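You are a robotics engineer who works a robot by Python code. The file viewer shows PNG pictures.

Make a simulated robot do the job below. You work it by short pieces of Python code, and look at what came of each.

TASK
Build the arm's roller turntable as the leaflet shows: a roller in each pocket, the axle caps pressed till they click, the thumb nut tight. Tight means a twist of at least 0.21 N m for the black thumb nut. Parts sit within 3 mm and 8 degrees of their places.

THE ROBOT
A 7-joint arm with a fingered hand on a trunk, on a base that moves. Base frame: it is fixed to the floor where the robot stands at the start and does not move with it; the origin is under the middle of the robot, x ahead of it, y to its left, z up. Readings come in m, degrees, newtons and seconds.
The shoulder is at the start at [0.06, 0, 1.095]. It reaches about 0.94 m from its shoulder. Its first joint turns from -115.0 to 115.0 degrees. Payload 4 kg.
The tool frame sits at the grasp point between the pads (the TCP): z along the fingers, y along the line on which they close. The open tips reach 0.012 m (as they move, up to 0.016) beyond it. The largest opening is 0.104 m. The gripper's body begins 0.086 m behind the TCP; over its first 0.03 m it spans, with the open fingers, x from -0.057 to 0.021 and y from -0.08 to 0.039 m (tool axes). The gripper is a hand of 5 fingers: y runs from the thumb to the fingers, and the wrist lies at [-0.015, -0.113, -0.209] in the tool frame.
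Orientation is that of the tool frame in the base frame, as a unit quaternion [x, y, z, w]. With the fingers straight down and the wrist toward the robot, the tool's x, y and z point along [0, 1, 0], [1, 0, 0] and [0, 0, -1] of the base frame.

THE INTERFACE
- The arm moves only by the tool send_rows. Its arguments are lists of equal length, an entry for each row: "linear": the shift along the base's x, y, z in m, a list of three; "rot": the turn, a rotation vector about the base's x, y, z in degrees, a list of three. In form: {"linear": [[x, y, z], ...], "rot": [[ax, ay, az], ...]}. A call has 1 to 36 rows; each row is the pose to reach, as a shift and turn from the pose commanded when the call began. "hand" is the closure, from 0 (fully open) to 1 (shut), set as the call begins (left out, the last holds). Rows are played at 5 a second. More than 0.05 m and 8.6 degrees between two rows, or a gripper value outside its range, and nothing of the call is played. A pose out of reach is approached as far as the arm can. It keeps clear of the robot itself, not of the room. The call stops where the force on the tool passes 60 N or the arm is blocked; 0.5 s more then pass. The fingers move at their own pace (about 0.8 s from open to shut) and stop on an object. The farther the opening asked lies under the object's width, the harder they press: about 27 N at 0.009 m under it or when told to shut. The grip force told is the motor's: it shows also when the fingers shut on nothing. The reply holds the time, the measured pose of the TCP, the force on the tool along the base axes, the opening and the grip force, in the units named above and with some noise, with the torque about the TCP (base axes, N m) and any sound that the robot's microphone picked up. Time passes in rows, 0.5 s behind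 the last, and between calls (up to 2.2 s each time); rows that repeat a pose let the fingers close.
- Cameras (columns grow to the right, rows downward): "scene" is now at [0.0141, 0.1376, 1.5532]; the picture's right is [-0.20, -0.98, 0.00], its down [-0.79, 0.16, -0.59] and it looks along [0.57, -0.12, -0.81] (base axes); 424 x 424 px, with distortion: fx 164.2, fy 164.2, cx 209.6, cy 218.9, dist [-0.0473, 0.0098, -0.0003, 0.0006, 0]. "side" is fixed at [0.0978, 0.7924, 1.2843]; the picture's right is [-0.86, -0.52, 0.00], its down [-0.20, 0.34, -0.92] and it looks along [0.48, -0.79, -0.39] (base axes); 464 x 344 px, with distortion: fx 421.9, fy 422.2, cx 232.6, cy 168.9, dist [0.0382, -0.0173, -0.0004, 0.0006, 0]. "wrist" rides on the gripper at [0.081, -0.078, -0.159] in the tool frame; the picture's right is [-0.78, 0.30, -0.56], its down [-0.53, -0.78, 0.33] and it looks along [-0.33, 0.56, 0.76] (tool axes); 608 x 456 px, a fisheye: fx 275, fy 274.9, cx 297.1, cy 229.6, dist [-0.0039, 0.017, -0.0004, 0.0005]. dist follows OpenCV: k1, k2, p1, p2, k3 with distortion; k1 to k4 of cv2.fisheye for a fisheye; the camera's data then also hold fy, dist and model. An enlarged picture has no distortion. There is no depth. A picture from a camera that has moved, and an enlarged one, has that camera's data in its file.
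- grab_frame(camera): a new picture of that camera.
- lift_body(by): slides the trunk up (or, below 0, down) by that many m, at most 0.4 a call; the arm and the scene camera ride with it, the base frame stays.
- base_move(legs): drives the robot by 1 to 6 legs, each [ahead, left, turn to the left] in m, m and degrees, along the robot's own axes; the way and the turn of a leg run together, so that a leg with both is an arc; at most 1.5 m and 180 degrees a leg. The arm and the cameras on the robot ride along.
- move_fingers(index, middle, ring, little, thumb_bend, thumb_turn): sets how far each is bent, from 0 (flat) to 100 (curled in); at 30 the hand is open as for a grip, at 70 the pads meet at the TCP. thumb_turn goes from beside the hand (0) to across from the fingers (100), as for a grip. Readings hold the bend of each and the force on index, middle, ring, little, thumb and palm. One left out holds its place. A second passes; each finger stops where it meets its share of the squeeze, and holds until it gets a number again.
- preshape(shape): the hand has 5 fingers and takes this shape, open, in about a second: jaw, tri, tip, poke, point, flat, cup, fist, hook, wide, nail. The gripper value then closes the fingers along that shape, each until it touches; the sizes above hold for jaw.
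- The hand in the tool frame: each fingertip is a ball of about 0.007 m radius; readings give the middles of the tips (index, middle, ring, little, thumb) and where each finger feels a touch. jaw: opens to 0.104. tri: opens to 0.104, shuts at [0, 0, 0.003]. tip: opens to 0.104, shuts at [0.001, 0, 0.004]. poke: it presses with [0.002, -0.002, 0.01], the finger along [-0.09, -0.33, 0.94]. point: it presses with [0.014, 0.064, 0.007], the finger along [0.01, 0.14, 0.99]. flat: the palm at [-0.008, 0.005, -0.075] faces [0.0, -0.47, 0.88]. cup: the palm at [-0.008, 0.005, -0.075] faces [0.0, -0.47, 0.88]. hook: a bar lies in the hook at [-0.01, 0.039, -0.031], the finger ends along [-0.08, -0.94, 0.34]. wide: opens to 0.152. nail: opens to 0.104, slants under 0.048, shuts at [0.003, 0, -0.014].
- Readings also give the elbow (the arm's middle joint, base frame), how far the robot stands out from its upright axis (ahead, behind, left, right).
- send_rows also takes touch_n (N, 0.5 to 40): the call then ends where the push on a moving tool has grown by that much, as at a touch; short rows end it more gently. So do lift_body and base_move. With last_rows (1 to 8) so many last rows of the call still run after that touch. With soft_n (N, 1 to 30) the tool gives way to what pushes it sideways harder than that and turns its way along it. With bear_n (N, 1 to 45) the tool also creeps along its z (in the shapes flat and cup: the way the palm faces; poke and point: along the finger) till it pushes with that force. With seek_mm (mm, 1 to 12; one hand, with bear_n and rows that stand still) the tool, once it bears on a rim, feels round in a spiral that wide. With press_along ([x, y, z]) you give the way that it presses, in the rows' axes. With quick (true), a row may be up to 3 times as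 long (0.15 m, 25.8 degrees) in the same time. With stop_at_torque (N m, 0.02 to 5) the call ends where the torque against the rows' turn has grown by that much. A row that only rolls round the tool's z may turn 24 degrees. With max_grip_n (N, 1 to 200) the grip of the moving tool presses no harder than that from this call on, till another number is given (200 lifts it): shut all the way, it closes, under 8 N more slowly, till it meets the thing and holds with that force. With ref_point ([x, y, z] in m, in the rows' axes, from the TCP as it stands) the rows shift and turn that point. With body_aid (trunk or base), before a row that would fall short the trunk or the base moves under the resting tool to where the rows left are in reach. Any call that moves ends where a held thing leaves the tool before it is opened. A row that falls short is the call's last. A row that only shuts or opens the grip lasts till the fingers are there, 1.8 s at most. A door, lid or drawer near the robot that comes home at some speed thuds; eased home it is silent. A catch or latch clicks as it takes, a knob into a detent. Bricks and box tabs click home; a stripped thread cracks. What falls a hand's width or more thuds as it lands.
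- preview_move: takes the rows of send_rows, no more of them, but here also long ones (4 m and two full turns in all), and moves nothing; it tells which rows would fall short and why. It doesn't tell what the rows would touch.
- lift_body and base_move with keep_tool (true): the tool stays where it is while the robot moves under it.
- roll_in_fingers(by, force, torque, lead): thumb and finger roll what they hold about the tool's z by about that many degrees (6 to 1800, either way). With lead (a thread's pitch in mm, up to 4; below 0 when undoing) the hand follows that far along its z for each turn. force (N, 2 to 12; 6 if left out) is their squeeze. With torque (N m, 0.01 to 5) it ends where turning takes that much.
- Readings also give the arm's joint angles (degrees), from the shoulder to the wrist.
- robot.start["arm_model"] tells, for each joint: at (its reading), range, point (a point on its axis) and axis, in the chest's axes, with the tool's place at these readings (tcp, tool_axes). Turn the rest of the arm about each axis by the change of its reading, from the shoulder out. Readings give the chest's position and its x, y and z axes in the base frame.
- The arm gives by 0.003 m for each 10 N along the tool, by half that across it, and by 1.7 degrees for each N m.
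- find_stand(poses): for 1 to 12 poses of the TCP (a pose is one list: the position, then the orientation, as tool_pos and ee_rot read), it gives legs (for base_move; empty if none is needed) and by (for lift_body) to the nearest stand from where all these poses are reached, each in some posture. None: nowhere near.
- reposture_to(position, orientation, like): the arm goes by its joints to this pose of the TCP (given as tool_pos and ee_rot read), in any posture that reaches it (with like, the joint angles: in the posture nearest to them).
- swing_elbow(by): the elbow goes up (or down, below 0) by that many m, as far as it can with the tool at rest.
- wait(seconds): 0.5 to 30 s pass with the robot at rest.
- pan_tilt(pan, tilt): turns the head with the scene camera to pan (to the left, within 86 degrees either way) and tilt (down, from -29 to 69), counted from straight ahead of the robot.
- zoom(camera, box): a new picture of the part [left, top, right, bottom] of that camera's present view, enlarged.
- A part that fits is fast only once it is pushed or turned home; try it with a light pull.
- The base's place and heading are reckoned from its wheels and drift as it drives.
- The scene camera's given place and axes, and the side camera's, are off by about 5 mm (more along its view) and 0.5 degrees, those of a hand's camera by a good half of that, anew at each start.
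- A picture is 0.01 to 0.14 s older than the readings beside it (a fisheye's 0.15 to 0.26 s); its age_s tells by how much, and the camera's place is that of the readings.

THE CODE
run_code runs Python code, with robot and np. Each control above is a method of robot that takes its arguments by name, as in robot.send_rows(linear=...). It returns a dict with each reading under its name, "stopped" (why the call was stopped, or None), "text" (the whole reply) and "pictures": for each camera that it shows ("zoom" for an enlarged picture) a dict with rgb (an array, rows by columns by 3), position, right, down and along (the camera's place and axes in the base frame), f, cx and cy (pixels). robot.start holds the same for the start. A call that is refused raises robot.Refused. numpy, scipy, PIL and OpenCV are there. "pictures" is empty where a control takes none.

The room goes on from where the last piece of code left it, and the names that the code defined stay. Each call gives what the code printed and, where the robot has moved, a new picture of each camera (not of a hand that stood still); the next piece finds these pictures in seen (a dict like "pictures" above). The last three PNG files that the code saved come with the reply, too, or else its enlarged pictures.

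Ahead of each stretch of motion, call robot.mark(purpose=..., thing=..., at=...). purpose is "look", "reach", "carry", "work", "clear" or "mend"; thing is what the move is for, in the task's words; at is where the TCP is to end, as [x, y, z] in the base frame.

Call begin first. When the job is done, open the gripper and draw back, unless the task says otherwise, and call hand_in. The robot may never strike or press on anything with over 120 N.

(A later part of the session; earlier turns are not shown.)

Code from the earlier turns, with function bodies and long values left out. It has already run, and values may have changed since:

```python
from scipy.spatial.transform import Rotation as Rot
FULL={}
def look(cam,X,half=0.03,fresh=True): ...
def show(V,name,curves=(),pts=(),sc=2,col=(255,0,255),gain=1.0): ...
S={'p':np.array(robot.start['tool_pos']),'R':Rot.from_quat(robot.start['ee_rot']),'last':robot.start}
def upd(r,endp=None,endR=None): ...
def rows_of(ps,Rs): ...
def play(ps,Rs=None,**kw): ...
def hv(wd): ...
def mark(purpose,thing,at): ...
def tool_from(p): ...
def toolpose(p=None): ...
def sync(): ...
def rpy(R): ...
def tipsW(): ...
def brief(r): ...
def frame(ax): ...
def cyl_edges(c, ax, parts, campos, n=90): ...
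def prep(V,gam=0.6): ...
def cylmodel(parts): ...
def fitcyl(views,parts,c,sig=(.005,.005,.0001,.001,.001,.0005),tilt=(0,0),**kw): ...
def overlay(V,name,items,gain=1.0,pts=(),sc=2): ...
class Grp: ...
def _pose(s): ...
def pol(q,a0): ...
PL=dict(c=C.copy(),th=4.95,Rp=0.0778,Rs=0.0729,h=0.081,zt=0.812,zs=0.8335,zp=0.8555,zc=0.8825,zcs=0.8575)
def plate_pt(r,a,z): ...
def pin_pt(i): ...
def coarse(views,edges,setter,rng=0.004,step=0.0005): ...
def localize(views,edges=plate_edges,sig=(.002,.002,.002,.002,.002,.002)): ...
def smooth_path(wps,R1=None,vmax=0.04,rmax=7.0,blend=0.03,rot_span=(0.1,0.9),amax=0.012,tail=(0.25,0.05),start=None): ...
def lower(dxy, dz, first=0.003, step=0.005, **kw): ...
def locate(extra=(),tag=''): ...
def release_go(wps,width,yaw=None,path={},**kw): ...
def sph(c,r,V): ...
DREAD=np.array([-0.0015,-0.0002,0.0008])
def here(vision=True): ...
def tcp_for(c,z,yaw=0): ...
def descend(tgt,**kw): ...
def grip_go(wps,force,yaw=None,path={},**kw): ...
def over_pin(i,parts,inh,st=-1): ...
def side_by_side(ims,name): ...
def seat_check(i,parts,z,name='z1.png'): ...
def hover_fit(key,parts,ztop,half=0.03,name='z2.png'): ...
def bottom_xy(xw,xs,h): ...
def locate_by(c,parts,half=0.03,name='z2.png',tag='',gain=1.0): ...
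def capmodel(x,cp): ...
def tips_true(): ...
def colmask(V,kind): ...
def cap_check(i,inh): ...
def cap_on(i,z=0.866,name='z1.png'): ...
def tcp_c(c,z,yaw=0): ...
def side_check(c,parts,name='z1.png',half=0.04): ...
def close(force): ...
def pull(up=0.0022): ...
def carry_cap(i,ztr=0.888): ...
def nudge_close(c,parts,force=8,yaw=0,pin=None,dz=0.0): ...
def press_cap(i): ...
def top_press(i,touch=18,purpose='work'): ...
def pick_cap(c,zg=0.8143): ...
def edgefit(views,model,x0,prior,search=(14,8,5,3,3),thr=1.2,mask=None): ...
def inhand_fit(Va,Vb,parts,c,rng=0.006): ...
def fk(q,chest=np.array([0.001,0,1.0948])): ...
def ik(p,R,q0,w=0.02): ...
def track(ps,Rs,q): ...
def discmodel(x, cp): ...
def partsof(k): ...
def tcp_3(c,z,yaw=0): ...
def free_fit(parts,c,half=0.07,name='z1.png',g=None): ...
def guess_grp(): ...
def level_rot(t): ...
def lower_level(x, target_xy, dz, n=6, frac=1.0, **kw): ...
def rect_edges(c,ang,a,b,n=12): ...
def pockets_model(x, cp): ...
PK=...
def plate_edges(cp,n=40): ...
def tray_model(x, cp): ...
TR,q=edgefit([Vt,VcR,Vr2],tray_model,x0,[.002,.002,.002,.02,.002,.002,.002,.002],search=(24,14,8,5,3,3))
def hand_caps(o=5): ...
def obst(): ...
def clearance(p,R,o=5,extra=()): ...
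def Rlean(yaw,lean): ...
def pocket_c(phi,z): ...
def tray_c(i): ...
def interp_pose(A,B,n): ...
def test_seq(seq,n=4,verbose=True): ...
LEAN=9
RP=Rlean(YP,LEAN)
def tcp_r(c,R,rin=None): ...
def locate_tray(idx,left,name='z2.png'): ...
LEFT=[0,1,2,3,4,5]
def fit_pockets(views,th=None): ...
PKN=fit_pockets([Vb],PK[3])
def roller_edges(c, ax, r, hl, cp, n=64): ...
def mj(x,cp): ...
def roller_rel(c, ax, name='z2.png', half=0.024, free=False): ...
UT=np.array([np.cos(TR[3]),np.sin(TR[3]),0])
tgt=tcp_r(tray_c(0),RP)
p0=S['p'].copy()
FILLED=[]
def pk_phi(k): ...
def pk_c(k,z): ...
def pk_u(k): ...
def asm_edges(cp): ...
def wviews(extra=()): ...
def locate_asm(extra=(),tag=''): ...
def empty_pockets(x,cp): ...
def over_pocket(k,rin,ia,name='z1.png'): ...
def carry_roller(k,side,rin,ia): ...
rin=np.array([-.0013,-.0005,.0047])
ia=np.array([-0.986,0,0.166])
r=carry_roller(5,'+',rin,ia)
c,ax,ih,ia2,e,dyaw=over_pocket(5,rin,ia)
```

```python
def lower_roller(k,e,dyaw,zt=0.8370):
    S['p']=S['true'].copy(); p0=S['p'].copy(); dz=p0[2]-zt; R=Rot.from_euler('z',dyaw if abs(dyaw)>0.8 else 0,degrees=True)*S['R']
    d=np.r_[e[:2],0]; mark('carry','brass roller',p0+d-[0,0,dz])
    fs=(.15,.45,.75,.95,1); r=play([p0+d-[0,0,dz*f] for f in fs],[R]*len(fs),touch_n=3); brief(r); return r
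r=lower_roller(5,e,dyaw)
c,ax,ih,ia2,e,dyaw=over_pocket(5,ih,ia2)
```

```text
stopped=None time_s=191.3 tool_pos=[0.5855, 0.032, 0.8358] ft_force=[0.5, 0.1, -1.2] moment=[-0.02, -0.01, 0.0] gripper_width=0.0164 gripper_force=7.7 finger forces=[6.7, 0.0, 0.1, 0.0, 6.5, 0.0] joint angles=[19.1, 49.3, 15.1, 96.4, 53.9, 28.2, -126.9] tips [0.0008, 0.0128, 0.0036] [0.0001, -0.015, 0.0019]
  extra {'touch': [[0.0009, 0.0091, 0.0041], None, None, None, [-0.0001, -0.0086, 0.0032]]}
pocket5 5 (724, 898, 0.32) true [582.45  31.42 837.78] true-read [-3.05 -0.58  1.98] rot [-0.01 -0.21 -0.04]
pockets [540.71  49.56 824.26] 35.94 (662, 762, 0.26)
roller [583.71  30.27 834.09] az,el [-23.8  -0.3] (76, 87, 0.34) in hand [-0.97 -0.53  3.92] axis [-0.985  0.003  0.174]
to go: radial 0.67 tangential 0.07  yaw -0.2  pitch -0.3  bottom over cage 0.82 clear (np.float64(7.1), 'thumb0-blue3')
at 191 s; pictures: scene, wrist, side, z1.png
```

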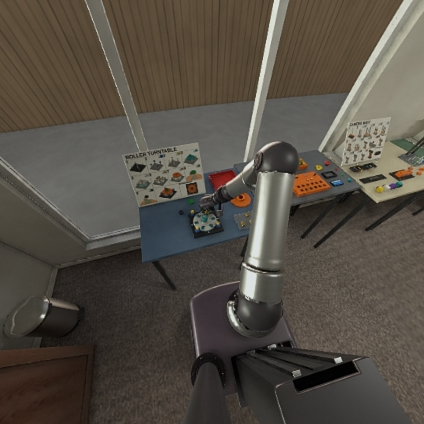

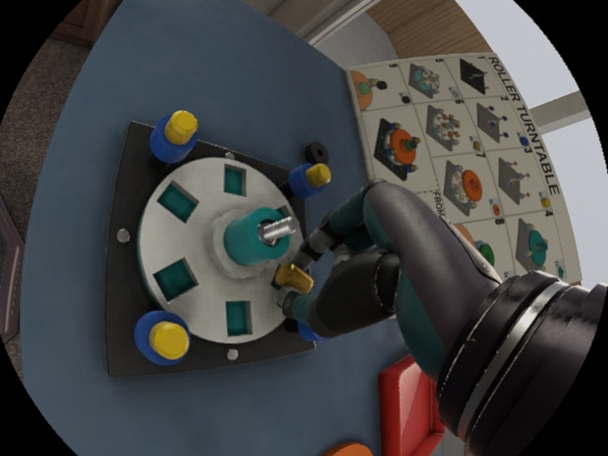

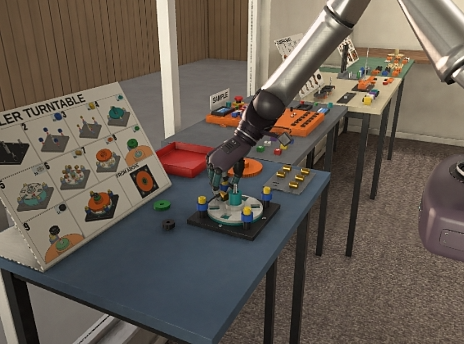

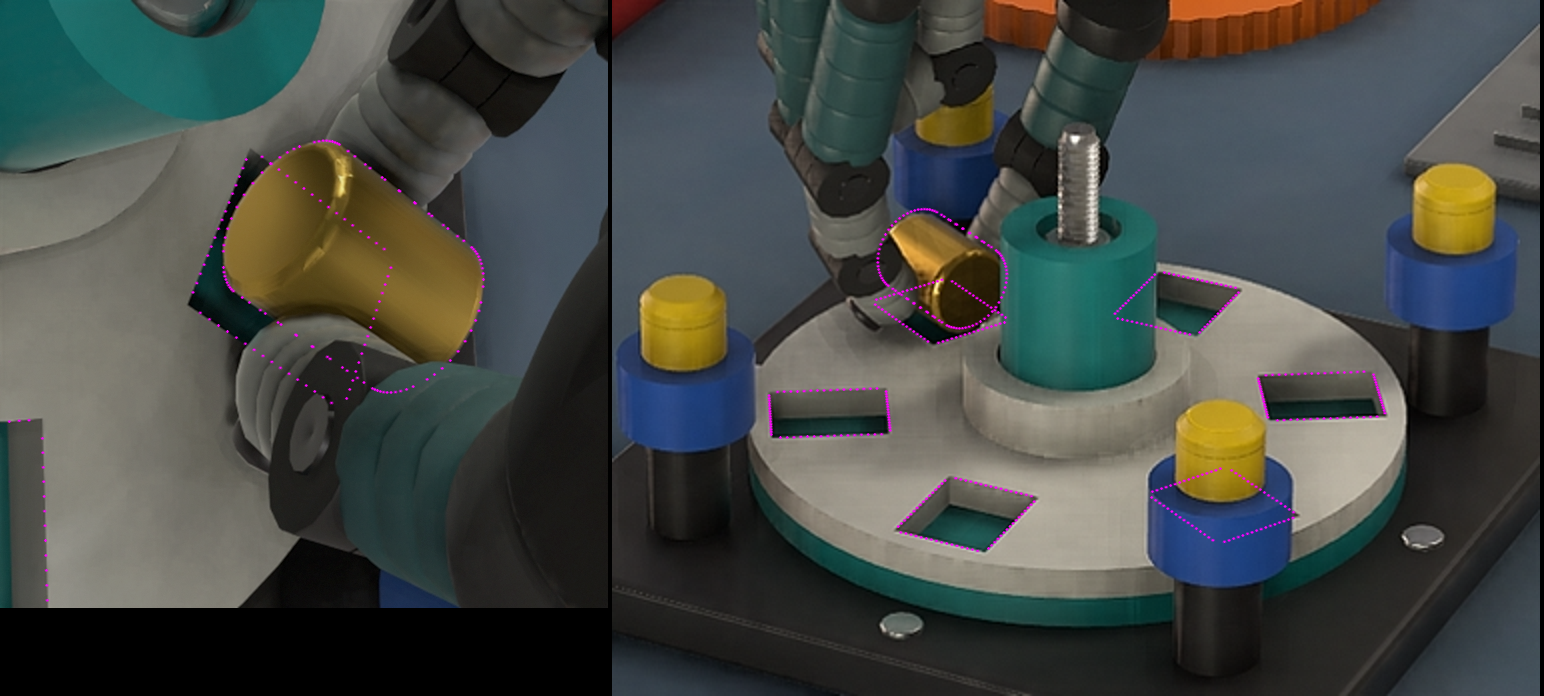

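```python
p0=S['p']=S['true'].copy(); d=0.0004*pk_u(5)
r=play([p0+d-[0,0,z] for z in (.0006,.0012,.0016)],touch_n=2.5); brief(r)
mark('clear','brass roller',S['p'])
r=play([S['p']],hand=hv(0.026)); brief(r)
def roller_seated(k,name='z1.png'):
    sync(); Vp=look('wrist',pk_c(k,0.828),0.03,fresh=False); Vc=look('wrist',np.r_[PL['c'],.824],0.075,fresh=False)
    g=locate_asm([Vp,Vc],tag='seated%d'%k); Vb=look('side',np.r_[PL['c'],.835],0.065)
    if k not in FILLED: FILLED.append(k)
    if len(FILLED)<6:
        x,q=edgefit([Vp,Vc,Vb],empty_pockets,PKN[:4],[.0004,.0004,.0002,.03],search=(14,8,5,3,3)); PKN[:4]=x; print('pockets',(x[:3]*1000).round(2),np.degrees(x[3]).round(2),q)
    c=pk_c(k,0.827); cur=lambda V:[roller_edges(c,pk_u(k),0,0,V.pose()[1])[0]]
    side_by_side([show(Vp,None,curves=cur(Vp),sc=1,gain=1.2),show(Vb,None,curves=cur(Vb),sc=2)],name)
    c2,ax,ih,ia,q=roller_rel(c,pk_u(k),name=None,free=True); print('off',((c2-c)*1000).round(2)); return c2-c,ax
off,ax=roller_seated(5)
```

```text
stopped=stopped in row 3: the force on the tool changed by as much as was asked; the commanded pose now lies on the row's line, as far along as the tool got time_s=192.4 tool_pos=[0.5854, 0.032, 0.8357] ft_force=[0.0, -0.4, 0.4] moment=[0.04, -0.04, 0.0] gripper_width=0.0159 gripper_force=7.6 finger forces=[7.3, 0.1, 0.0, 0.0, 6.6, 0.1] joint angles=[19.2, 49.3, 15.2, 96.5, 53.8, 28.2, -126.9] tips [0.0008, 0.0128, 0.0036] [0.0001, -0.015, 0.0019]
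  extra {'touch': [[0.0014, 0.0093, 0.0047], None, None, None, [0.0004, -0.009, 0.0025]], 'stopped in row 3': "the force on the tool changed by as much as was asked; the commanded pose now lies on the row's line, as far along as the tool got"}
stopped=None time_s=193.7 tool_pos=[0.5853, 0.0318, 0.8359] ft_force=[0.9, -0.4, 1.1] moment=[-0.03, -0.03, 0.01] gripper_width=0.0236 gripper_force=0.0 finger forces=[0.2, 0.0, 0.1, 0.0, 0.1, 0.0] joint angles=[19.2, 49.3, 15.1, 96.5, 53.8, 28.2, -126.9] tips [0.0, 0.0183, 0.0036] [-0.0002, -0.0183, 0.0033]
  extra {'mean force': [0.06, -0.12, 0.39]}
seated5 5 (697, 856, 0.37) true [582.22  31.25 837.33] true-read [-3.08 -0.55  1.43] rot [ 0.01 -0.26 -0.06]
pockets [540.72  49.58 824.29] 35.97 (547, 589, 0.23)
roller [584.47  29.92 827.3 ] az,el [-22.9  -0.6] (64, 84, 0.38) in hand [-0.87 -0.28 10.33] axis [-0.984  0.02   0.179]
off [ 0.09 -0.2   0.3 ]
at 194 s; pictures: scene, wrist, side, z1.png
```

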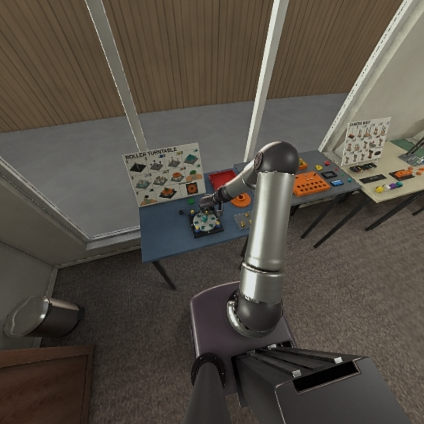

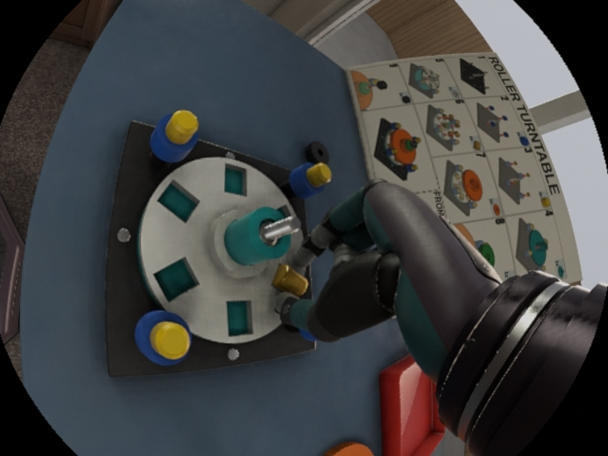

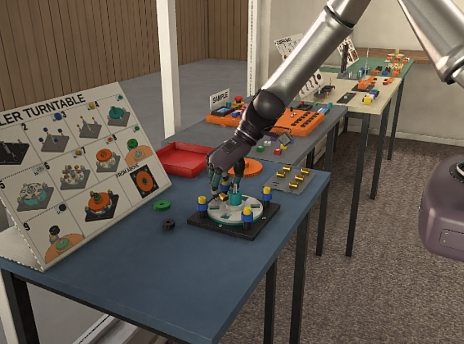

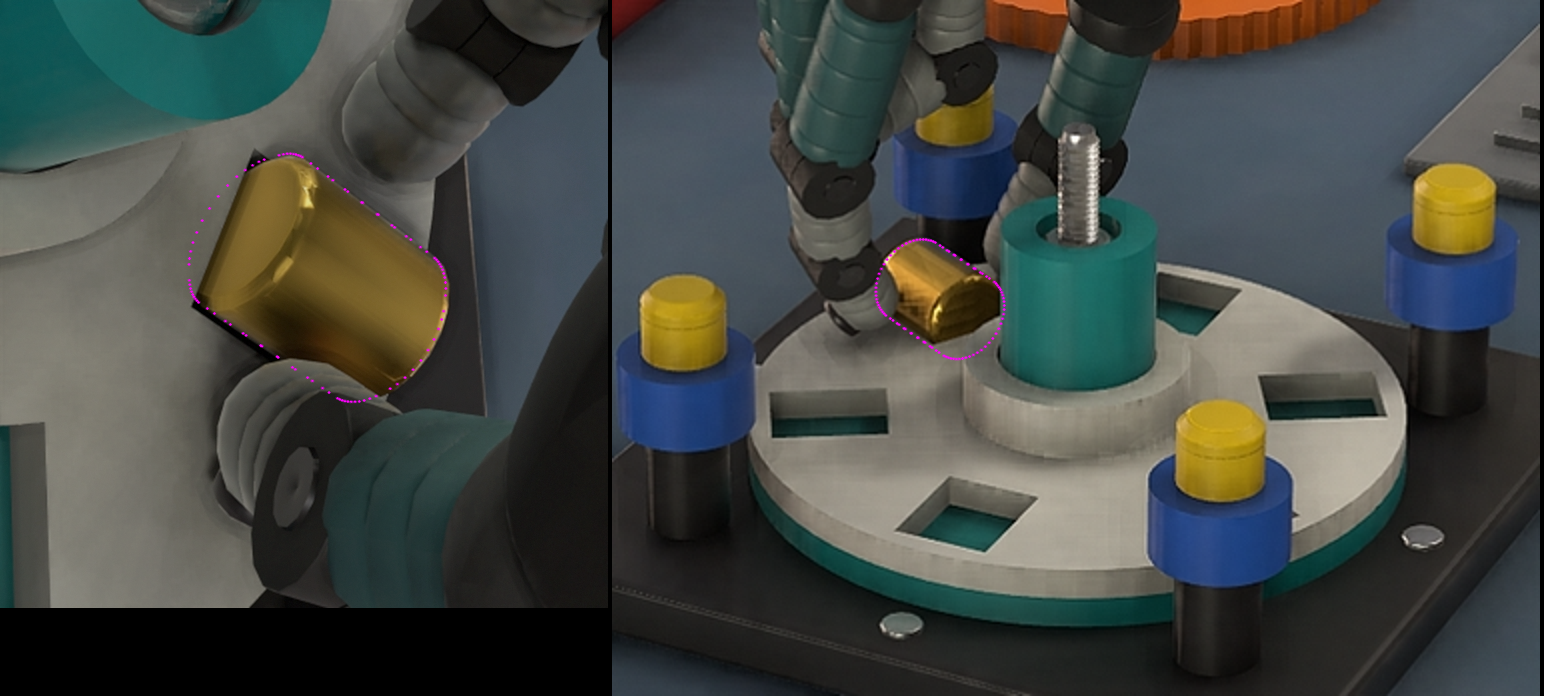

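```python
LEFT.remove(0); RIN=np.array([-0.0008,-0.0006,0.0057])
def to_tray(i):
    S['p']=S['true'].copy(); g2=tcp_r(tray_c(i),RP)+[0,0,0.017]; mark('reach','brass roller',g2-[0,0,.017])
    wps=[np.r_[S['p'][:2],0.912],np.r_[g2[:2],0.895],g2]; pth=dict(vmax=0.04,amax=0.012,blend=0.025,tail=(.4,.12,.02),rot_span=(0.2,0.88),rmax=8.3)
    ps,Rs=smooth_path(wps,RP,**pth); print(len(ps),'min clear',min(clearance(p,R_,o=4) for p,R_ in zip(ps,Rs)))
    pv=robot.preview_move(**rows_of(ps,Rs))['text']; assert pv.startswith('every'),pv
    r=play(ps,Rs,hand=hv(0.027)); brief(r)
    return locate_tray(i,LEFT)
ih,q=to_tray(3)
Vb=look('side',S['true']+[0,0,.03],0.06); X,Rr,N=hand_caps(4); W=S['true']+S['Rt'].apply(X)
show(Vb,'z1.png',curves=[sph(W[j],Rr[j],Vb) for j in range(len(W)) if j%7 in(0,) and N[j][-1] in '012'],sc=3);
```

```text
14 min clear (np.float64(7.9), 'thumb0-blue3')
stopped=None time_s=196.7 tool_pos=[0.4837, -0.1503, 0.8352] ft_force=[0.2, 0.2, 0.1] moment=[-0.04, 0.0, -0.03] gripper_width=0.0282 gripper_force=0.1 finger forces=[0.0, 0.0, 0.0, 0.1, 0.0, 0.1] joint angles=[38.4, 51.5, 7.9, 90.4, 32.2, 60.9, -152.6] tips [0.0002, 0.021, 0.0041] [0.0001, -0.0222, 0.0023]
tray [3, 4, 5] (222, 288, 0.54) true [ 479.6134 -151.341   837.0169] true-read [-4.09 -1.04  1.82] rot [0.06 0.01 0.34] roller in hand [ 2.46 -0.09 23.43]
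at 197 s; pictures: scene, wrist, side, z2.png, z1.png
```

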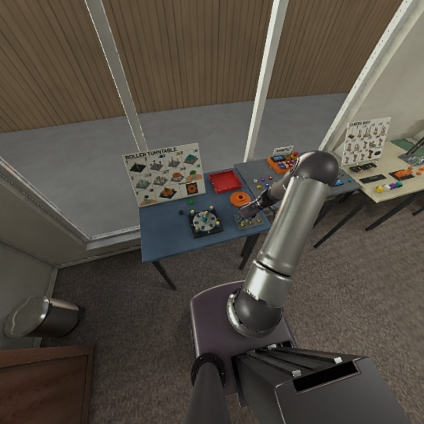

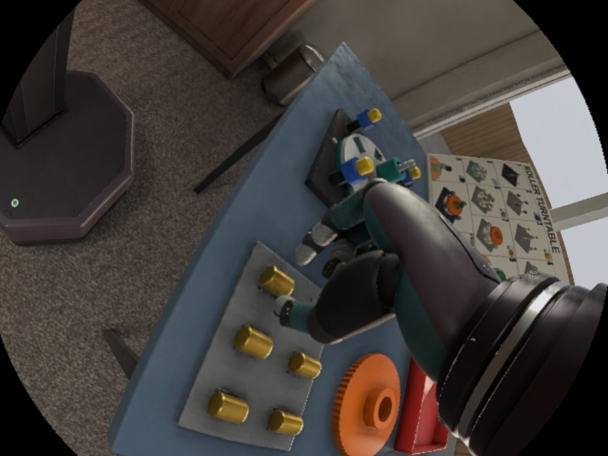

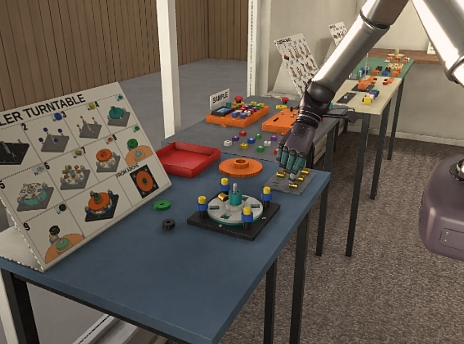

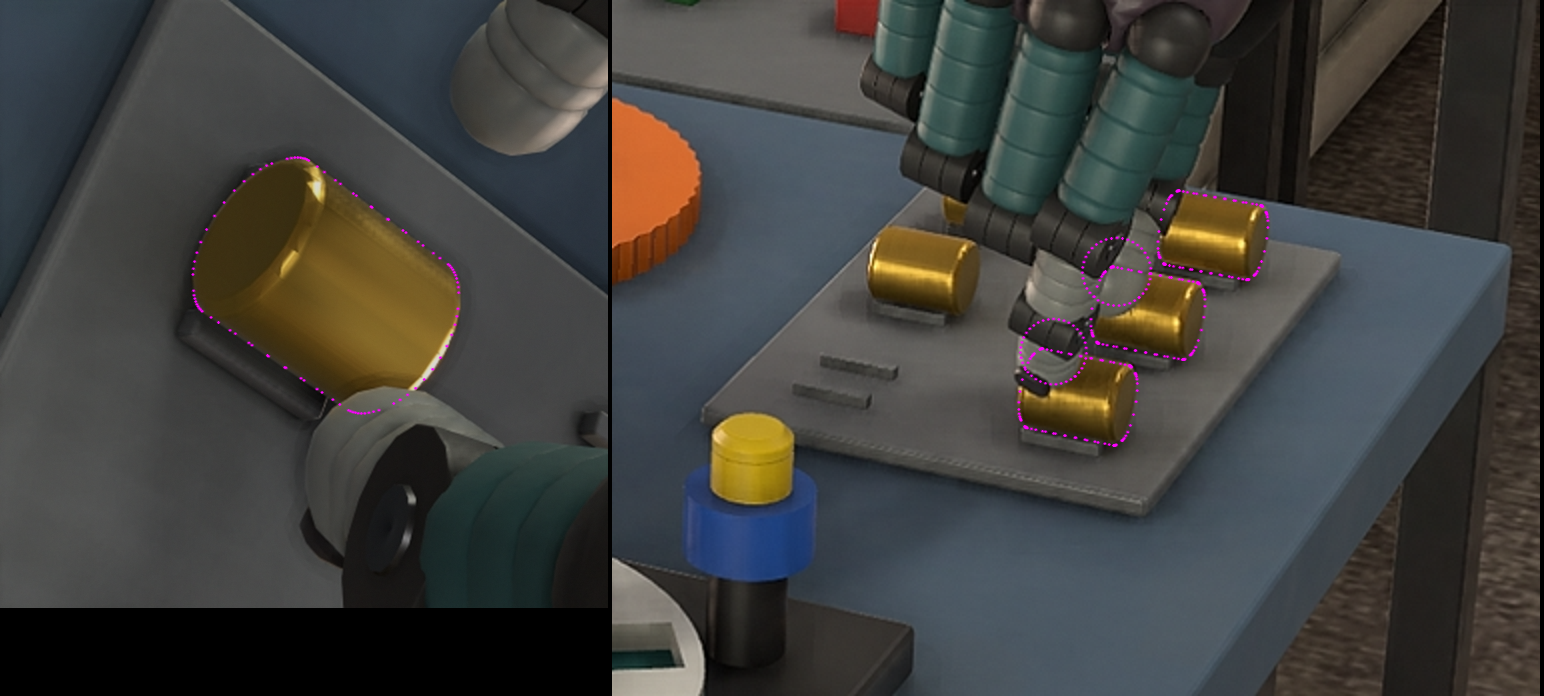

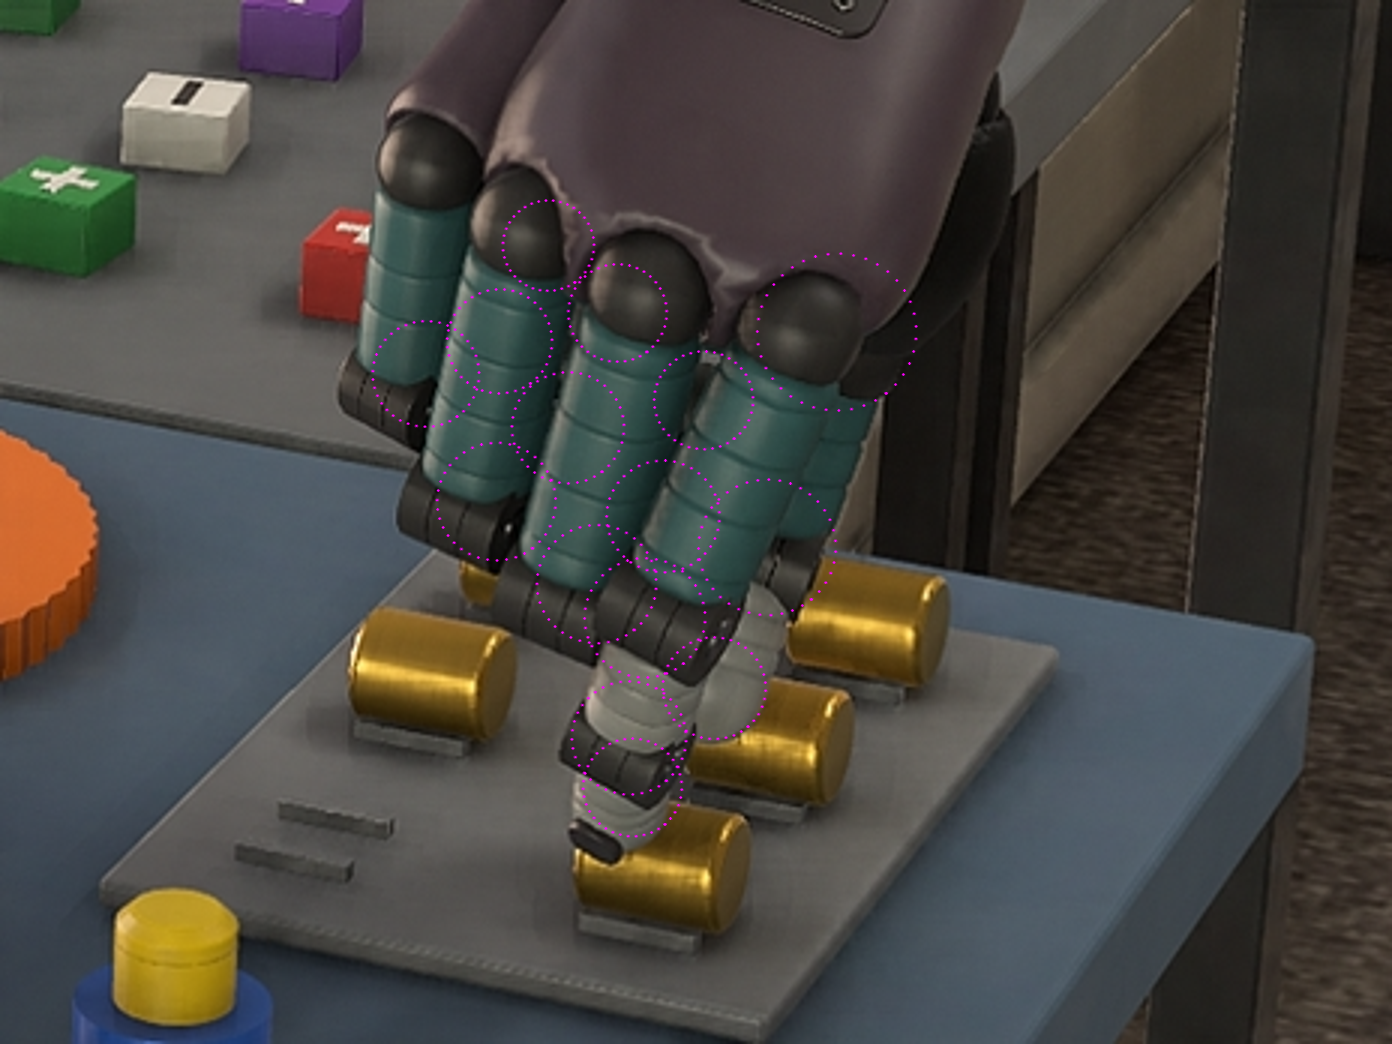

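```python
import inspect
S['p']=S['true'].copy(); p0=S['p'].copy(); tgt=tcp_r(tray_c(3),RP); d=tgt-p0; print(d*1000)
mark('reach','brass roller',tgt)
fs=(.25,.5,.75,.92,.985,1,1)
r=play([p0+np.r_[d[:2]*min(1,f*2),d[2]*f] for f in fs],touch_n=4); brief(r)
ih,q=locate_tray(3,LEFT)
```

```text
[ -0.2555   0.5923 -18.0122]
stopped=None time_s=198.3 tool_pos=[0.4825, -0.1492, 0.8171] ft_force=[0.1, 0.0, 0.4] moment=[0.03, -0.02, 0.0] gripper_width=0.0283 gripper_force=0.1 finger forces=[0.4, 0.1, 0.1, 0.0, 0.1, 0.1] joint angles=[38.5, 53.7, 8.2, 90.0, 32.2, 59.2, -153.6] tips [0.0002, 0.0196, 0.0039] [0.0001, -0.0222, 0.0023]
  extra {'touch': [[0.0028, 0.0215, 0.012], None, None, None, None]}
tray [3, 4, 5] (210, 288, 0.6) true [ 479.4158 -150.8245  818.1743] true-read [-3.08 -1.62  1.07] rot [0.04 0.   0.26] roller in hand [-0.83 -0.54  4.88]
at 198 s; pictures: scene, wrist, side, z2.png
```

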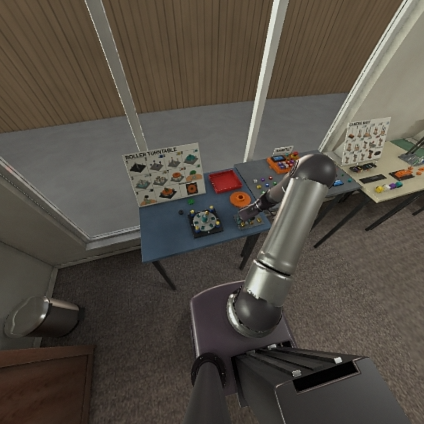

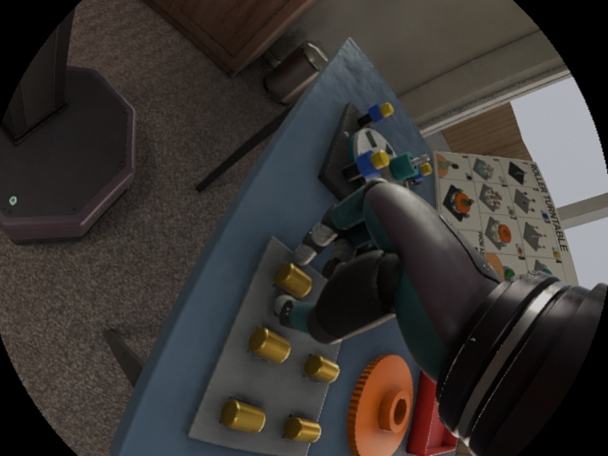

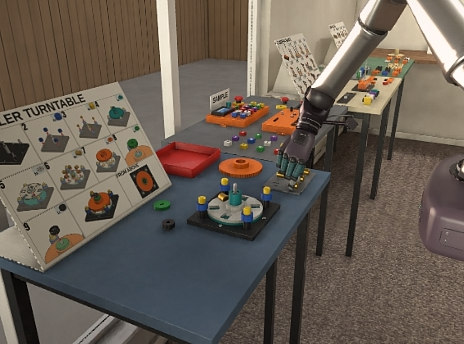

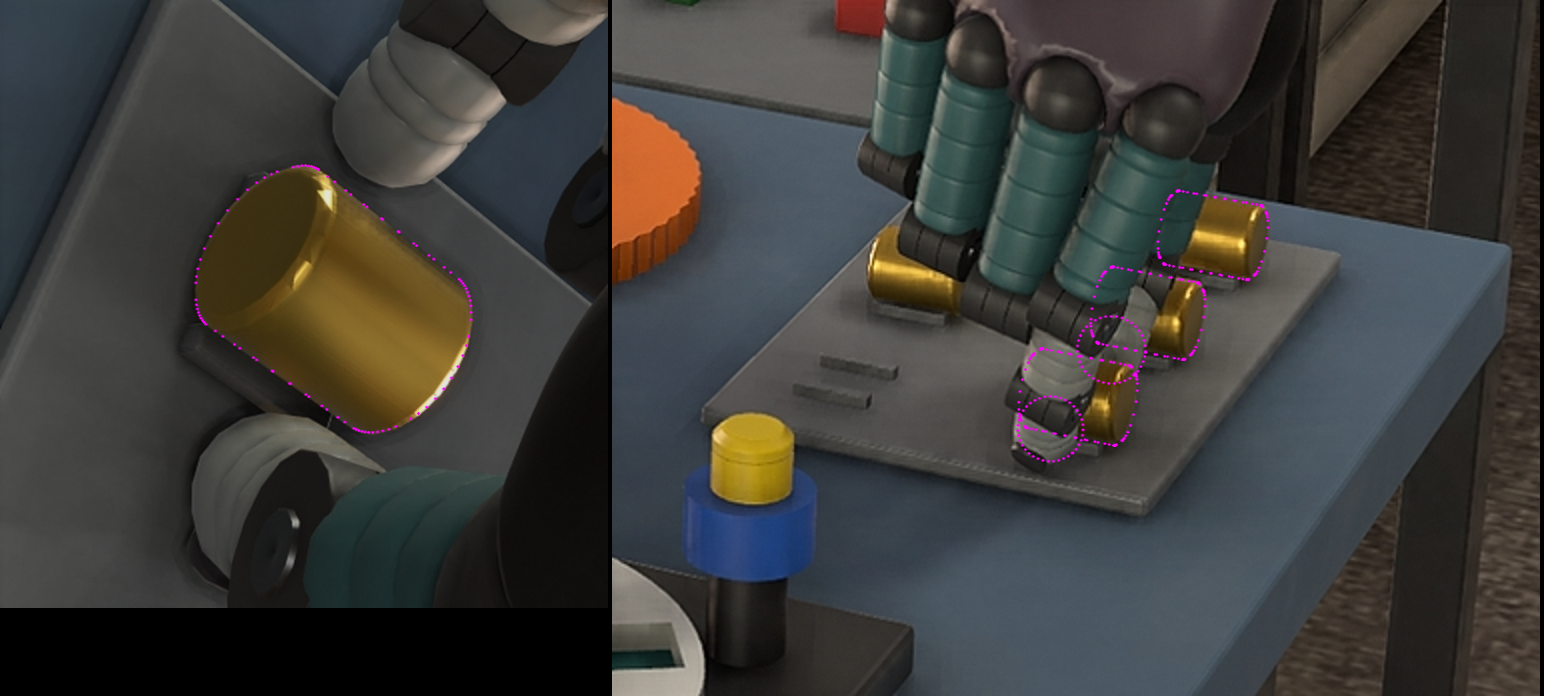

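```python
mark('reach','brass roller',S['p'])
r=close(8)
ih,q=locate_tray(3,LEFT)
c,ax,ih,ia,q=roller_rel(tray_c(3),[np.cos(TR[3]),np.sin(TR[3]),0],name='z1.png')
```

```text
stopped=None time_s=200.0 tool_pos=[0.4823, -0.1492, 0.8173] ft_force=[-0.6, 0.7, 2.2] moment=[-0.01, -0.02, -0.03] gripper_width=0.0125 gripper_force=8.2 finger forces=[7.9, 0.1, 0.0, 0.1, 8.2, 0.1] joint angles=[38.5, 53.7, 8.2, 90.1, 32.2, 59.3, -153.6] tips [0.0009, 0.0124, 0.0044] [-0.0002, -0.0159, 0.003]
  extra {'mean force': [0.12, 0.37, 0.9], 'touch': [[0.0008, 0.0083, 0.0043], None, None, None, [0.0013, -0.0107, 0.0044]]}
tray [3, 4, 5] (213, 276, 0.57) true [ 479.1296 -150.3615  818.4956] true-read [-3.17 -1.16  1.2 ] rot [0.16 0.02 0.12] roller in hand [-1.02 -1.03  5.23]
roller [ 481.06 -151.22  813.51] az,el [5.6 0. ] (59, 82, 0.5) in hand [-0.99 -1.06  5.22] axis [-0.986  0.002  0.166]
at 200 s; pictures: scene, wrist, side, z2.png, z1.png
```

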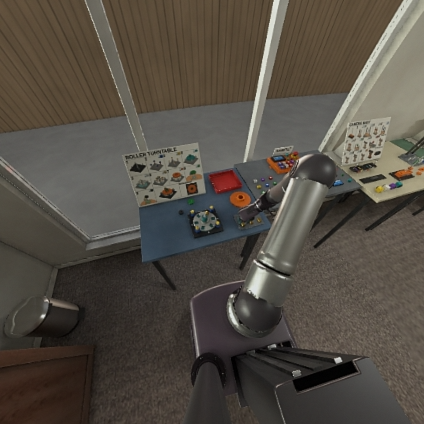

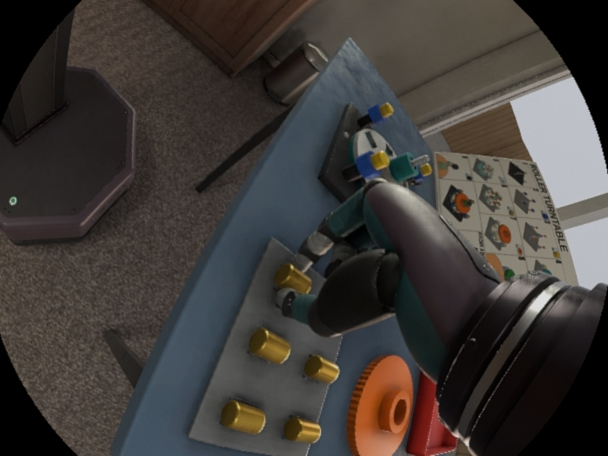

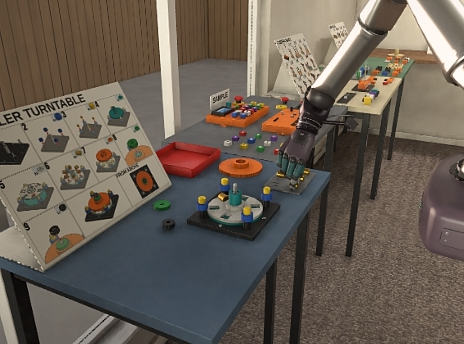

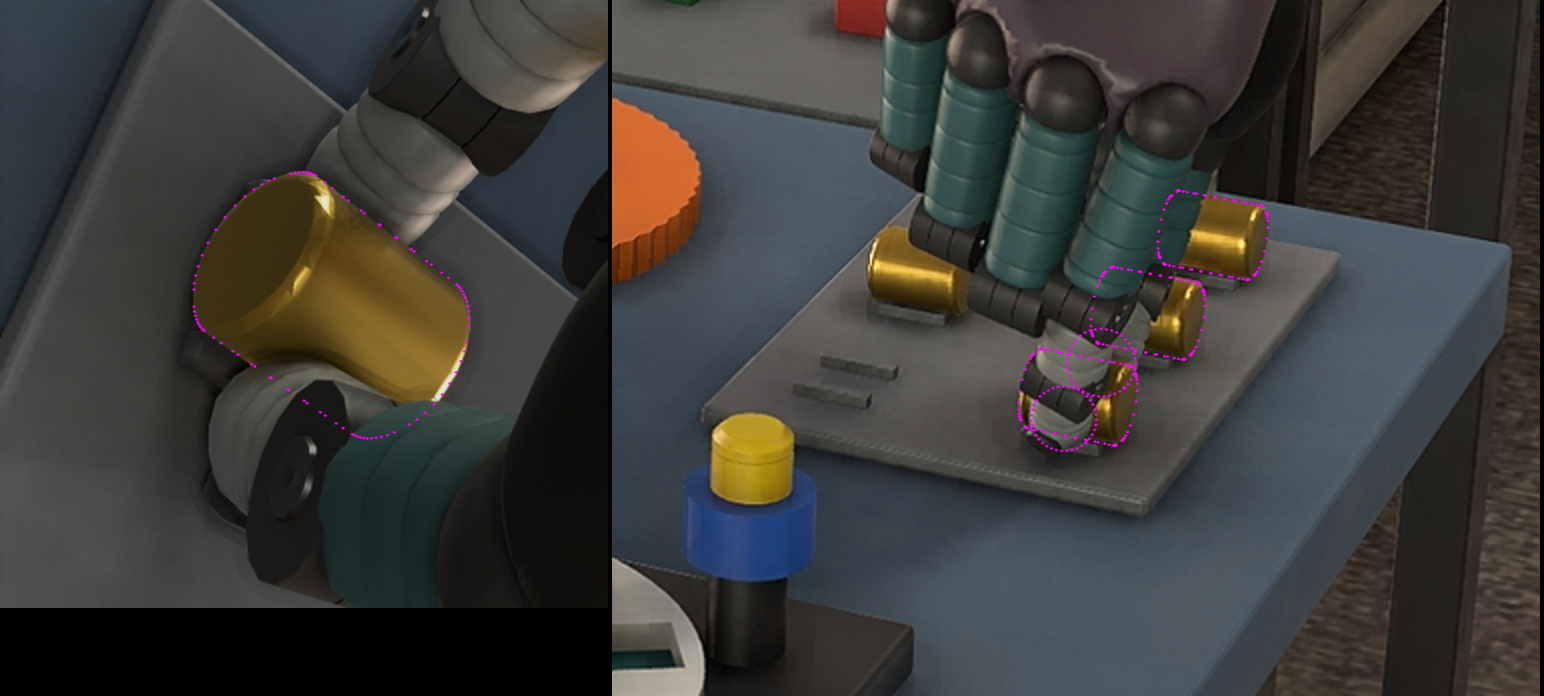

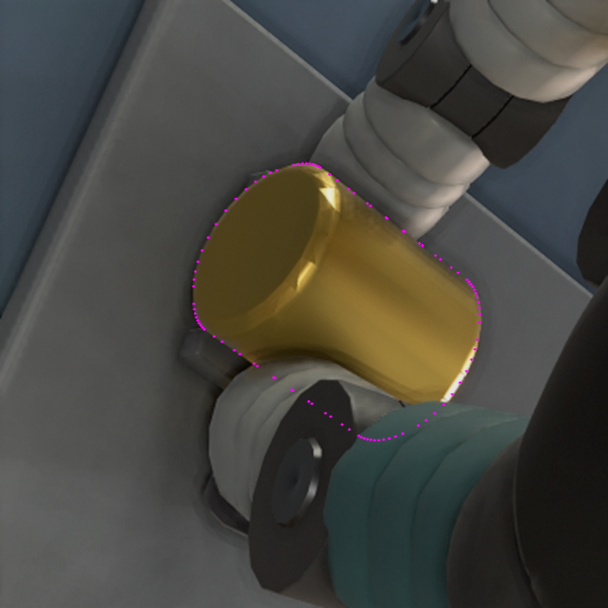

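```python
rin=ih.copy(); ia0=np.array([-0.986,0.002,0.166]); LEFT.remove(3); S['p']=S['true'].copy()
r=carry_roller(0,'+',rin,ia0)
c,ax,ih2,ia2,e,dyaw=over_pocket(0,rin,ia0)
```

```text
yaw 125.85726521360297 19 min clear (np.float64(8.1), 'index0-blue0')
stopped=None time_s=204.0 tool_pos=[0.5815, 0.0789, 0.8423] ft_force=[0.1, -0.4, -0.8] moment=[0.01, 0.0, -0.01] gripper_width=0.0135 gripper_force=8.3 finger forces=[7.4, 0.0, 0.0, 0.0, 7.3, 0.0] joint angles=[11.5, 60.6, 15.8, 70.3, 21.7, 69.3, -141.8] tips [0.0015, 0.0129, 0.0043] [0.0005, -0.0147, 0.0035]
  extra {'touch': [[0.0006, 0.0083, 0.0041], None, None, None, [0.0009, -0.0105, 0.0028]]}
pocket0 6 (781, 930, 0.35) true [577.76  76.87 843.47] true-read [-3.74 -2.03  1.17] rot [ 0.14  0.08 -0.02]
pockets [540.69  49.54 824.25] 35.96 (537, 626, 0.25)
roller [579.07  76.91 838.84] az,el [35.6 -0.4] (68, 78, 0.49) in hand [-0.31 -0.76  4.74] axis [-0.985 -0.008  0.17 ]
to go: radial 0.66 tangential 0.39  yaw 0.4  pitch -0.4  bottom over cage 5.59 clear (np.float64(7.3), 'index0-blue0')
at 204 s; pictures: scene, wrist, side, z1.png
```

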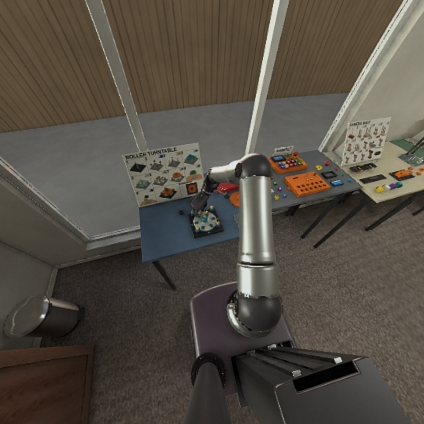

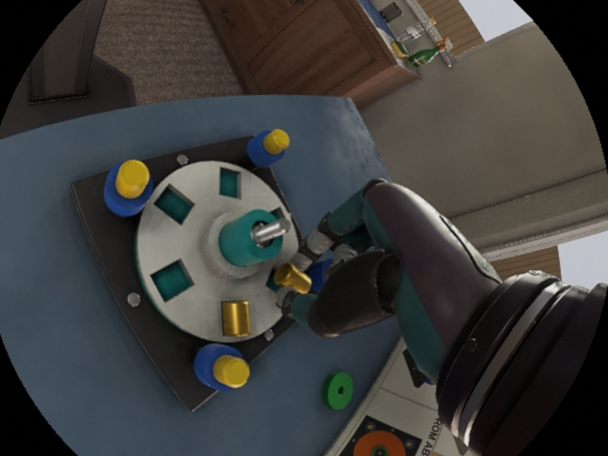

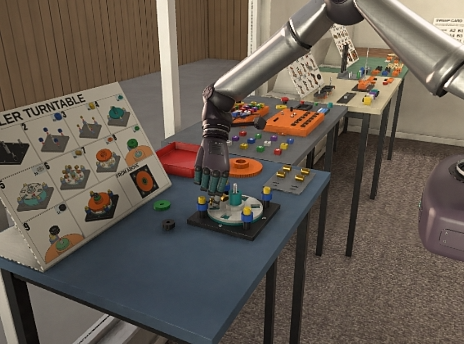

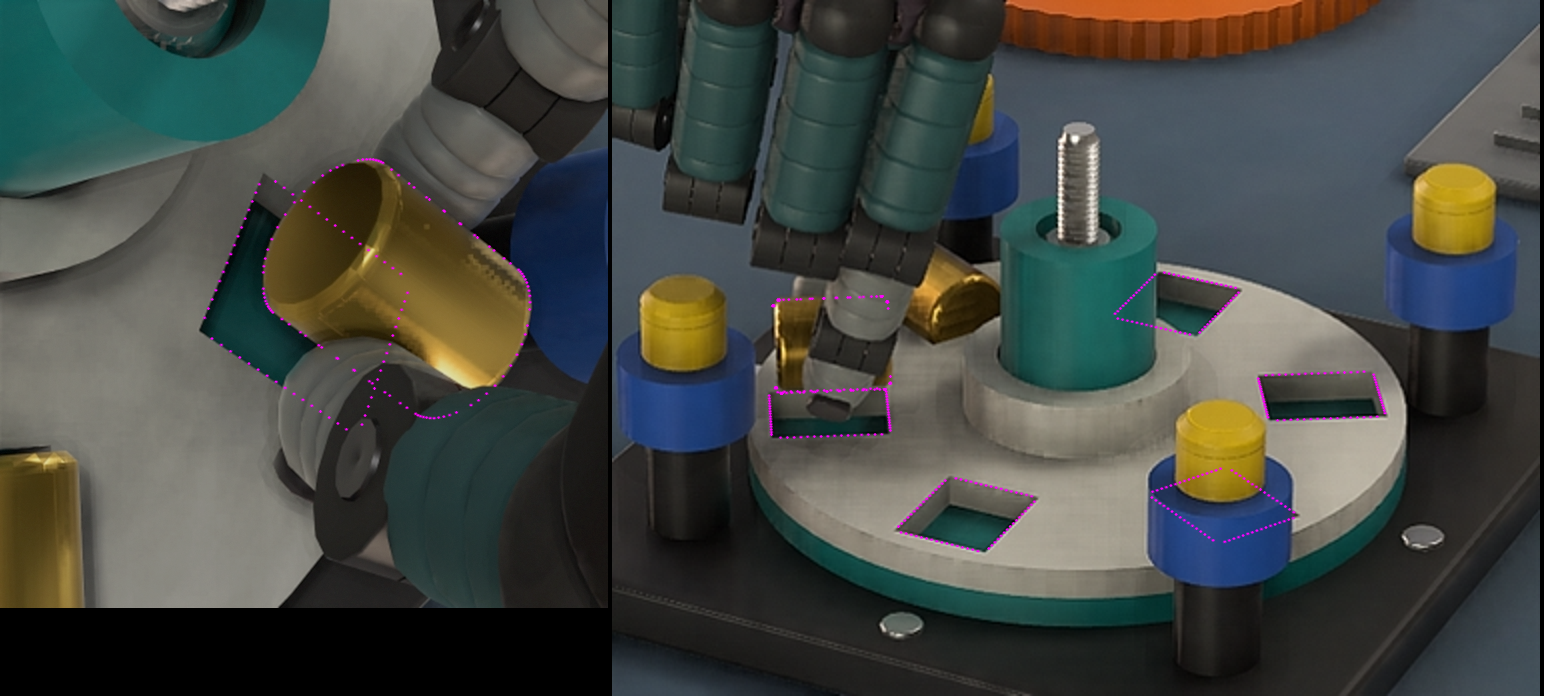

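```python
r=lower_roller(0,e,dyaw)
c,ax,ih2,ia2,e,dyaw=over_pocket(0,rin,ia0)
```

```text
stopped=stopped in row 5: the force on the tool changed by as much as was asked; the commanded pose now lies on the row's line, as far along as the tool got time_s=205.8 tool_pos=[0.5802, 0.0796, 0.8367] ft_force=[-0.2, 0.2, 1.3] moment=[0.03, 0.03, -0.01] gripper_width=0.0136 gripper_force=7.7 finger forces=[7.8, 0.0, 0.1, 0.0, 7.3, 0.1] joint angles=[10.8, 61.0, 14.5, 70.1, 22.8, 69.1, -142.7] tips [0.0015, 0.0129, 0.0043] [0.0005, -0.0147, 0.0035]
  extra {'touch': [[0.0002, 0.0079, 0.0039], None, None, None, [0.0009, -0.0106, 0.0032]], 'stopped in row 5': "the force on the tool changed by as much as was asked; the commanded pose now lies on the row's line, as far along as the tool got"}
pocket0 6 (766, 928, 0.37) true [578.01  77.11 837.47] true-read [-2.19 -2.49  0.77] rot [0.26 0.02 0.14]
pockets [540.69  49.49 824.23] 35.92 (532, 628, 0.29)
roller [579.32  77.1  832.83] az,el [35.7 -0.5] (66, 79, 0.35) in hand [-0.28 -0.81  4.75] axis [-0.985 -0.007  0.172]
to go: radial 0.32 tangential 0.30  yaw 0.3  pitch -0.5  bottom over cage -0.40 clear (np.float64(3.2), 'ring1-cap0')
at 206 s; pictures: scene, wrist, side, z1.png
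```

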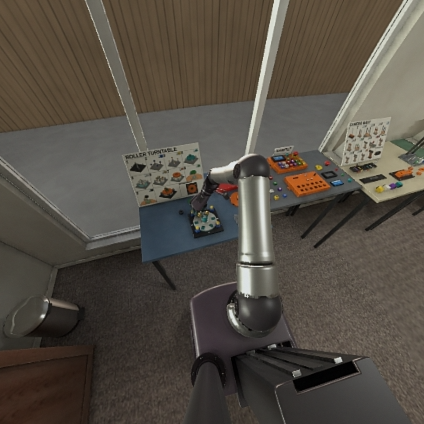

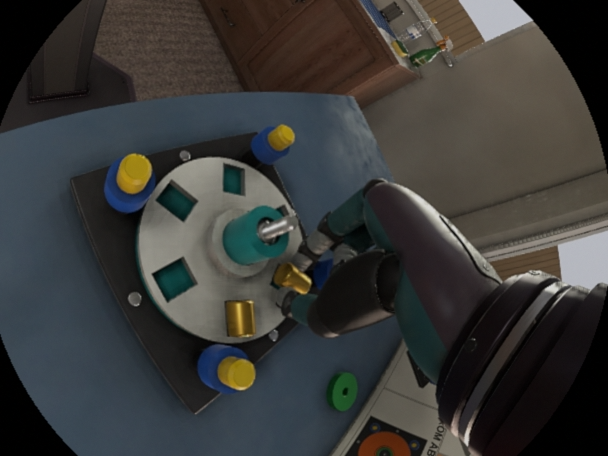

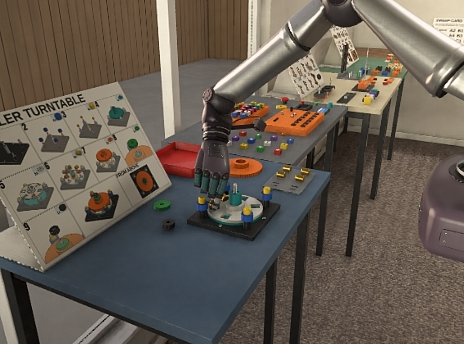

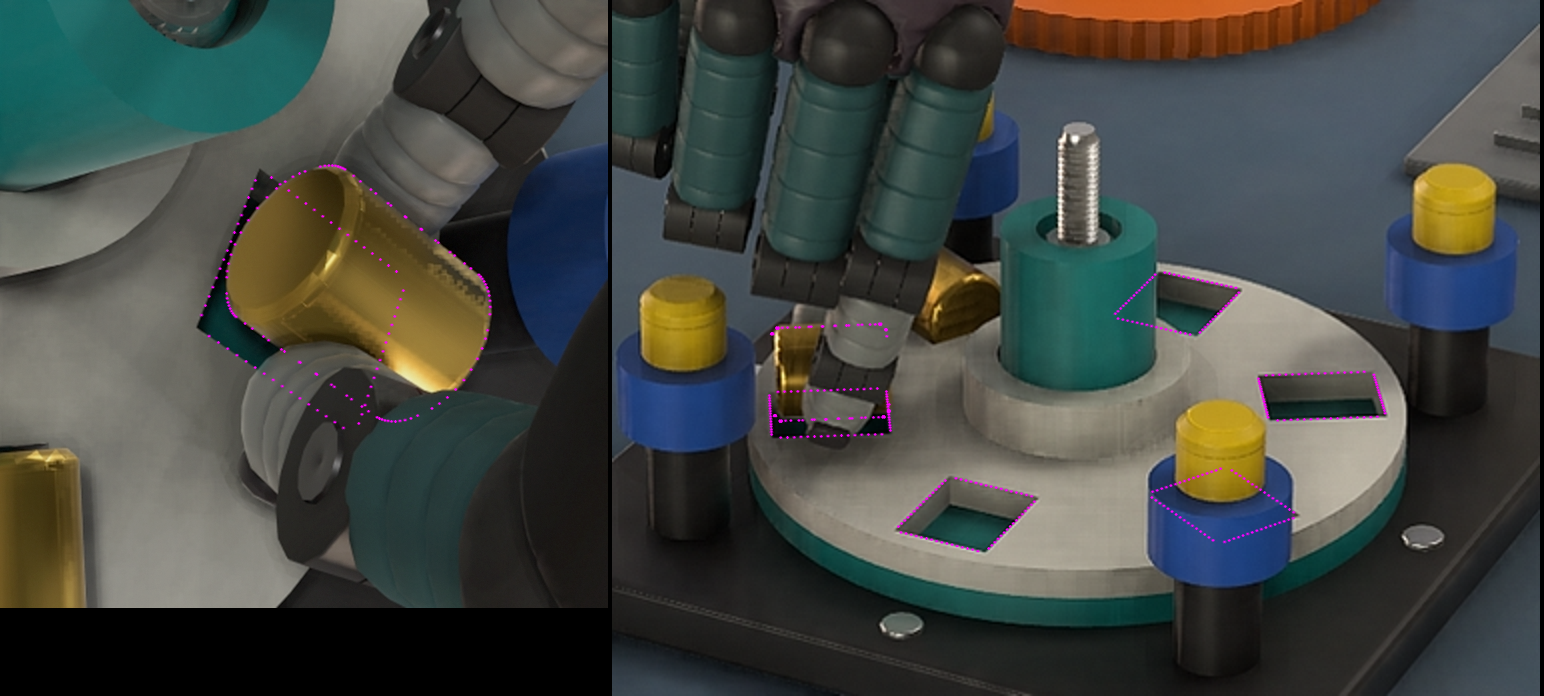

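```python
mark('clear','brass roller',S['p'])
r=play([S['p']],hand=hv(0.026)); brief(r)
roller_seated(0)
```

```text
stopped=None time_s=207.9 tool_pos=[0.5804, 0.0798, 0.8366] ft_force=[-0.6, -0.2, 1.8] moment=[0.02, 0.01, -0.01] gripper_width=0.0266 gripper_force=0.1 finger forces=[1.6, 0.0, 0.1, 0.1, 0.1, 0.1] joint angles=[10.8, 61.1, 14.5, 70.0, 22.8, 69.2, -142.7] tips [-0.0002, 0.0198, 0.0042] [-0.0007, -0.0212, 0.0021]
  extra {'mean force': [0.08, 0.15, 0.79], 'touch': [[0.0031, 0.0223, 0.0125], None, None, None, None]}
seated0 6 (759, 916, 0.33) true [577.82  77.17 837.46] true-read [-2.58 -2.63  0.86] rot [ 0.18 -0.04  0.09]
pockets [540.71  49.57 824.26] 36.0 (408, 451, 0.25)
roller [580.17  77.23 826.95] az,el [34.7  1.5] (57, 83, 0.46) in hand [-0.19 -1.37 10.68] axis [-0.99  -0.022  0.138]
off [ 0.79 -0.43 -0.05]
at 208 s; pictures: scene, wrist, side, z1.png
```

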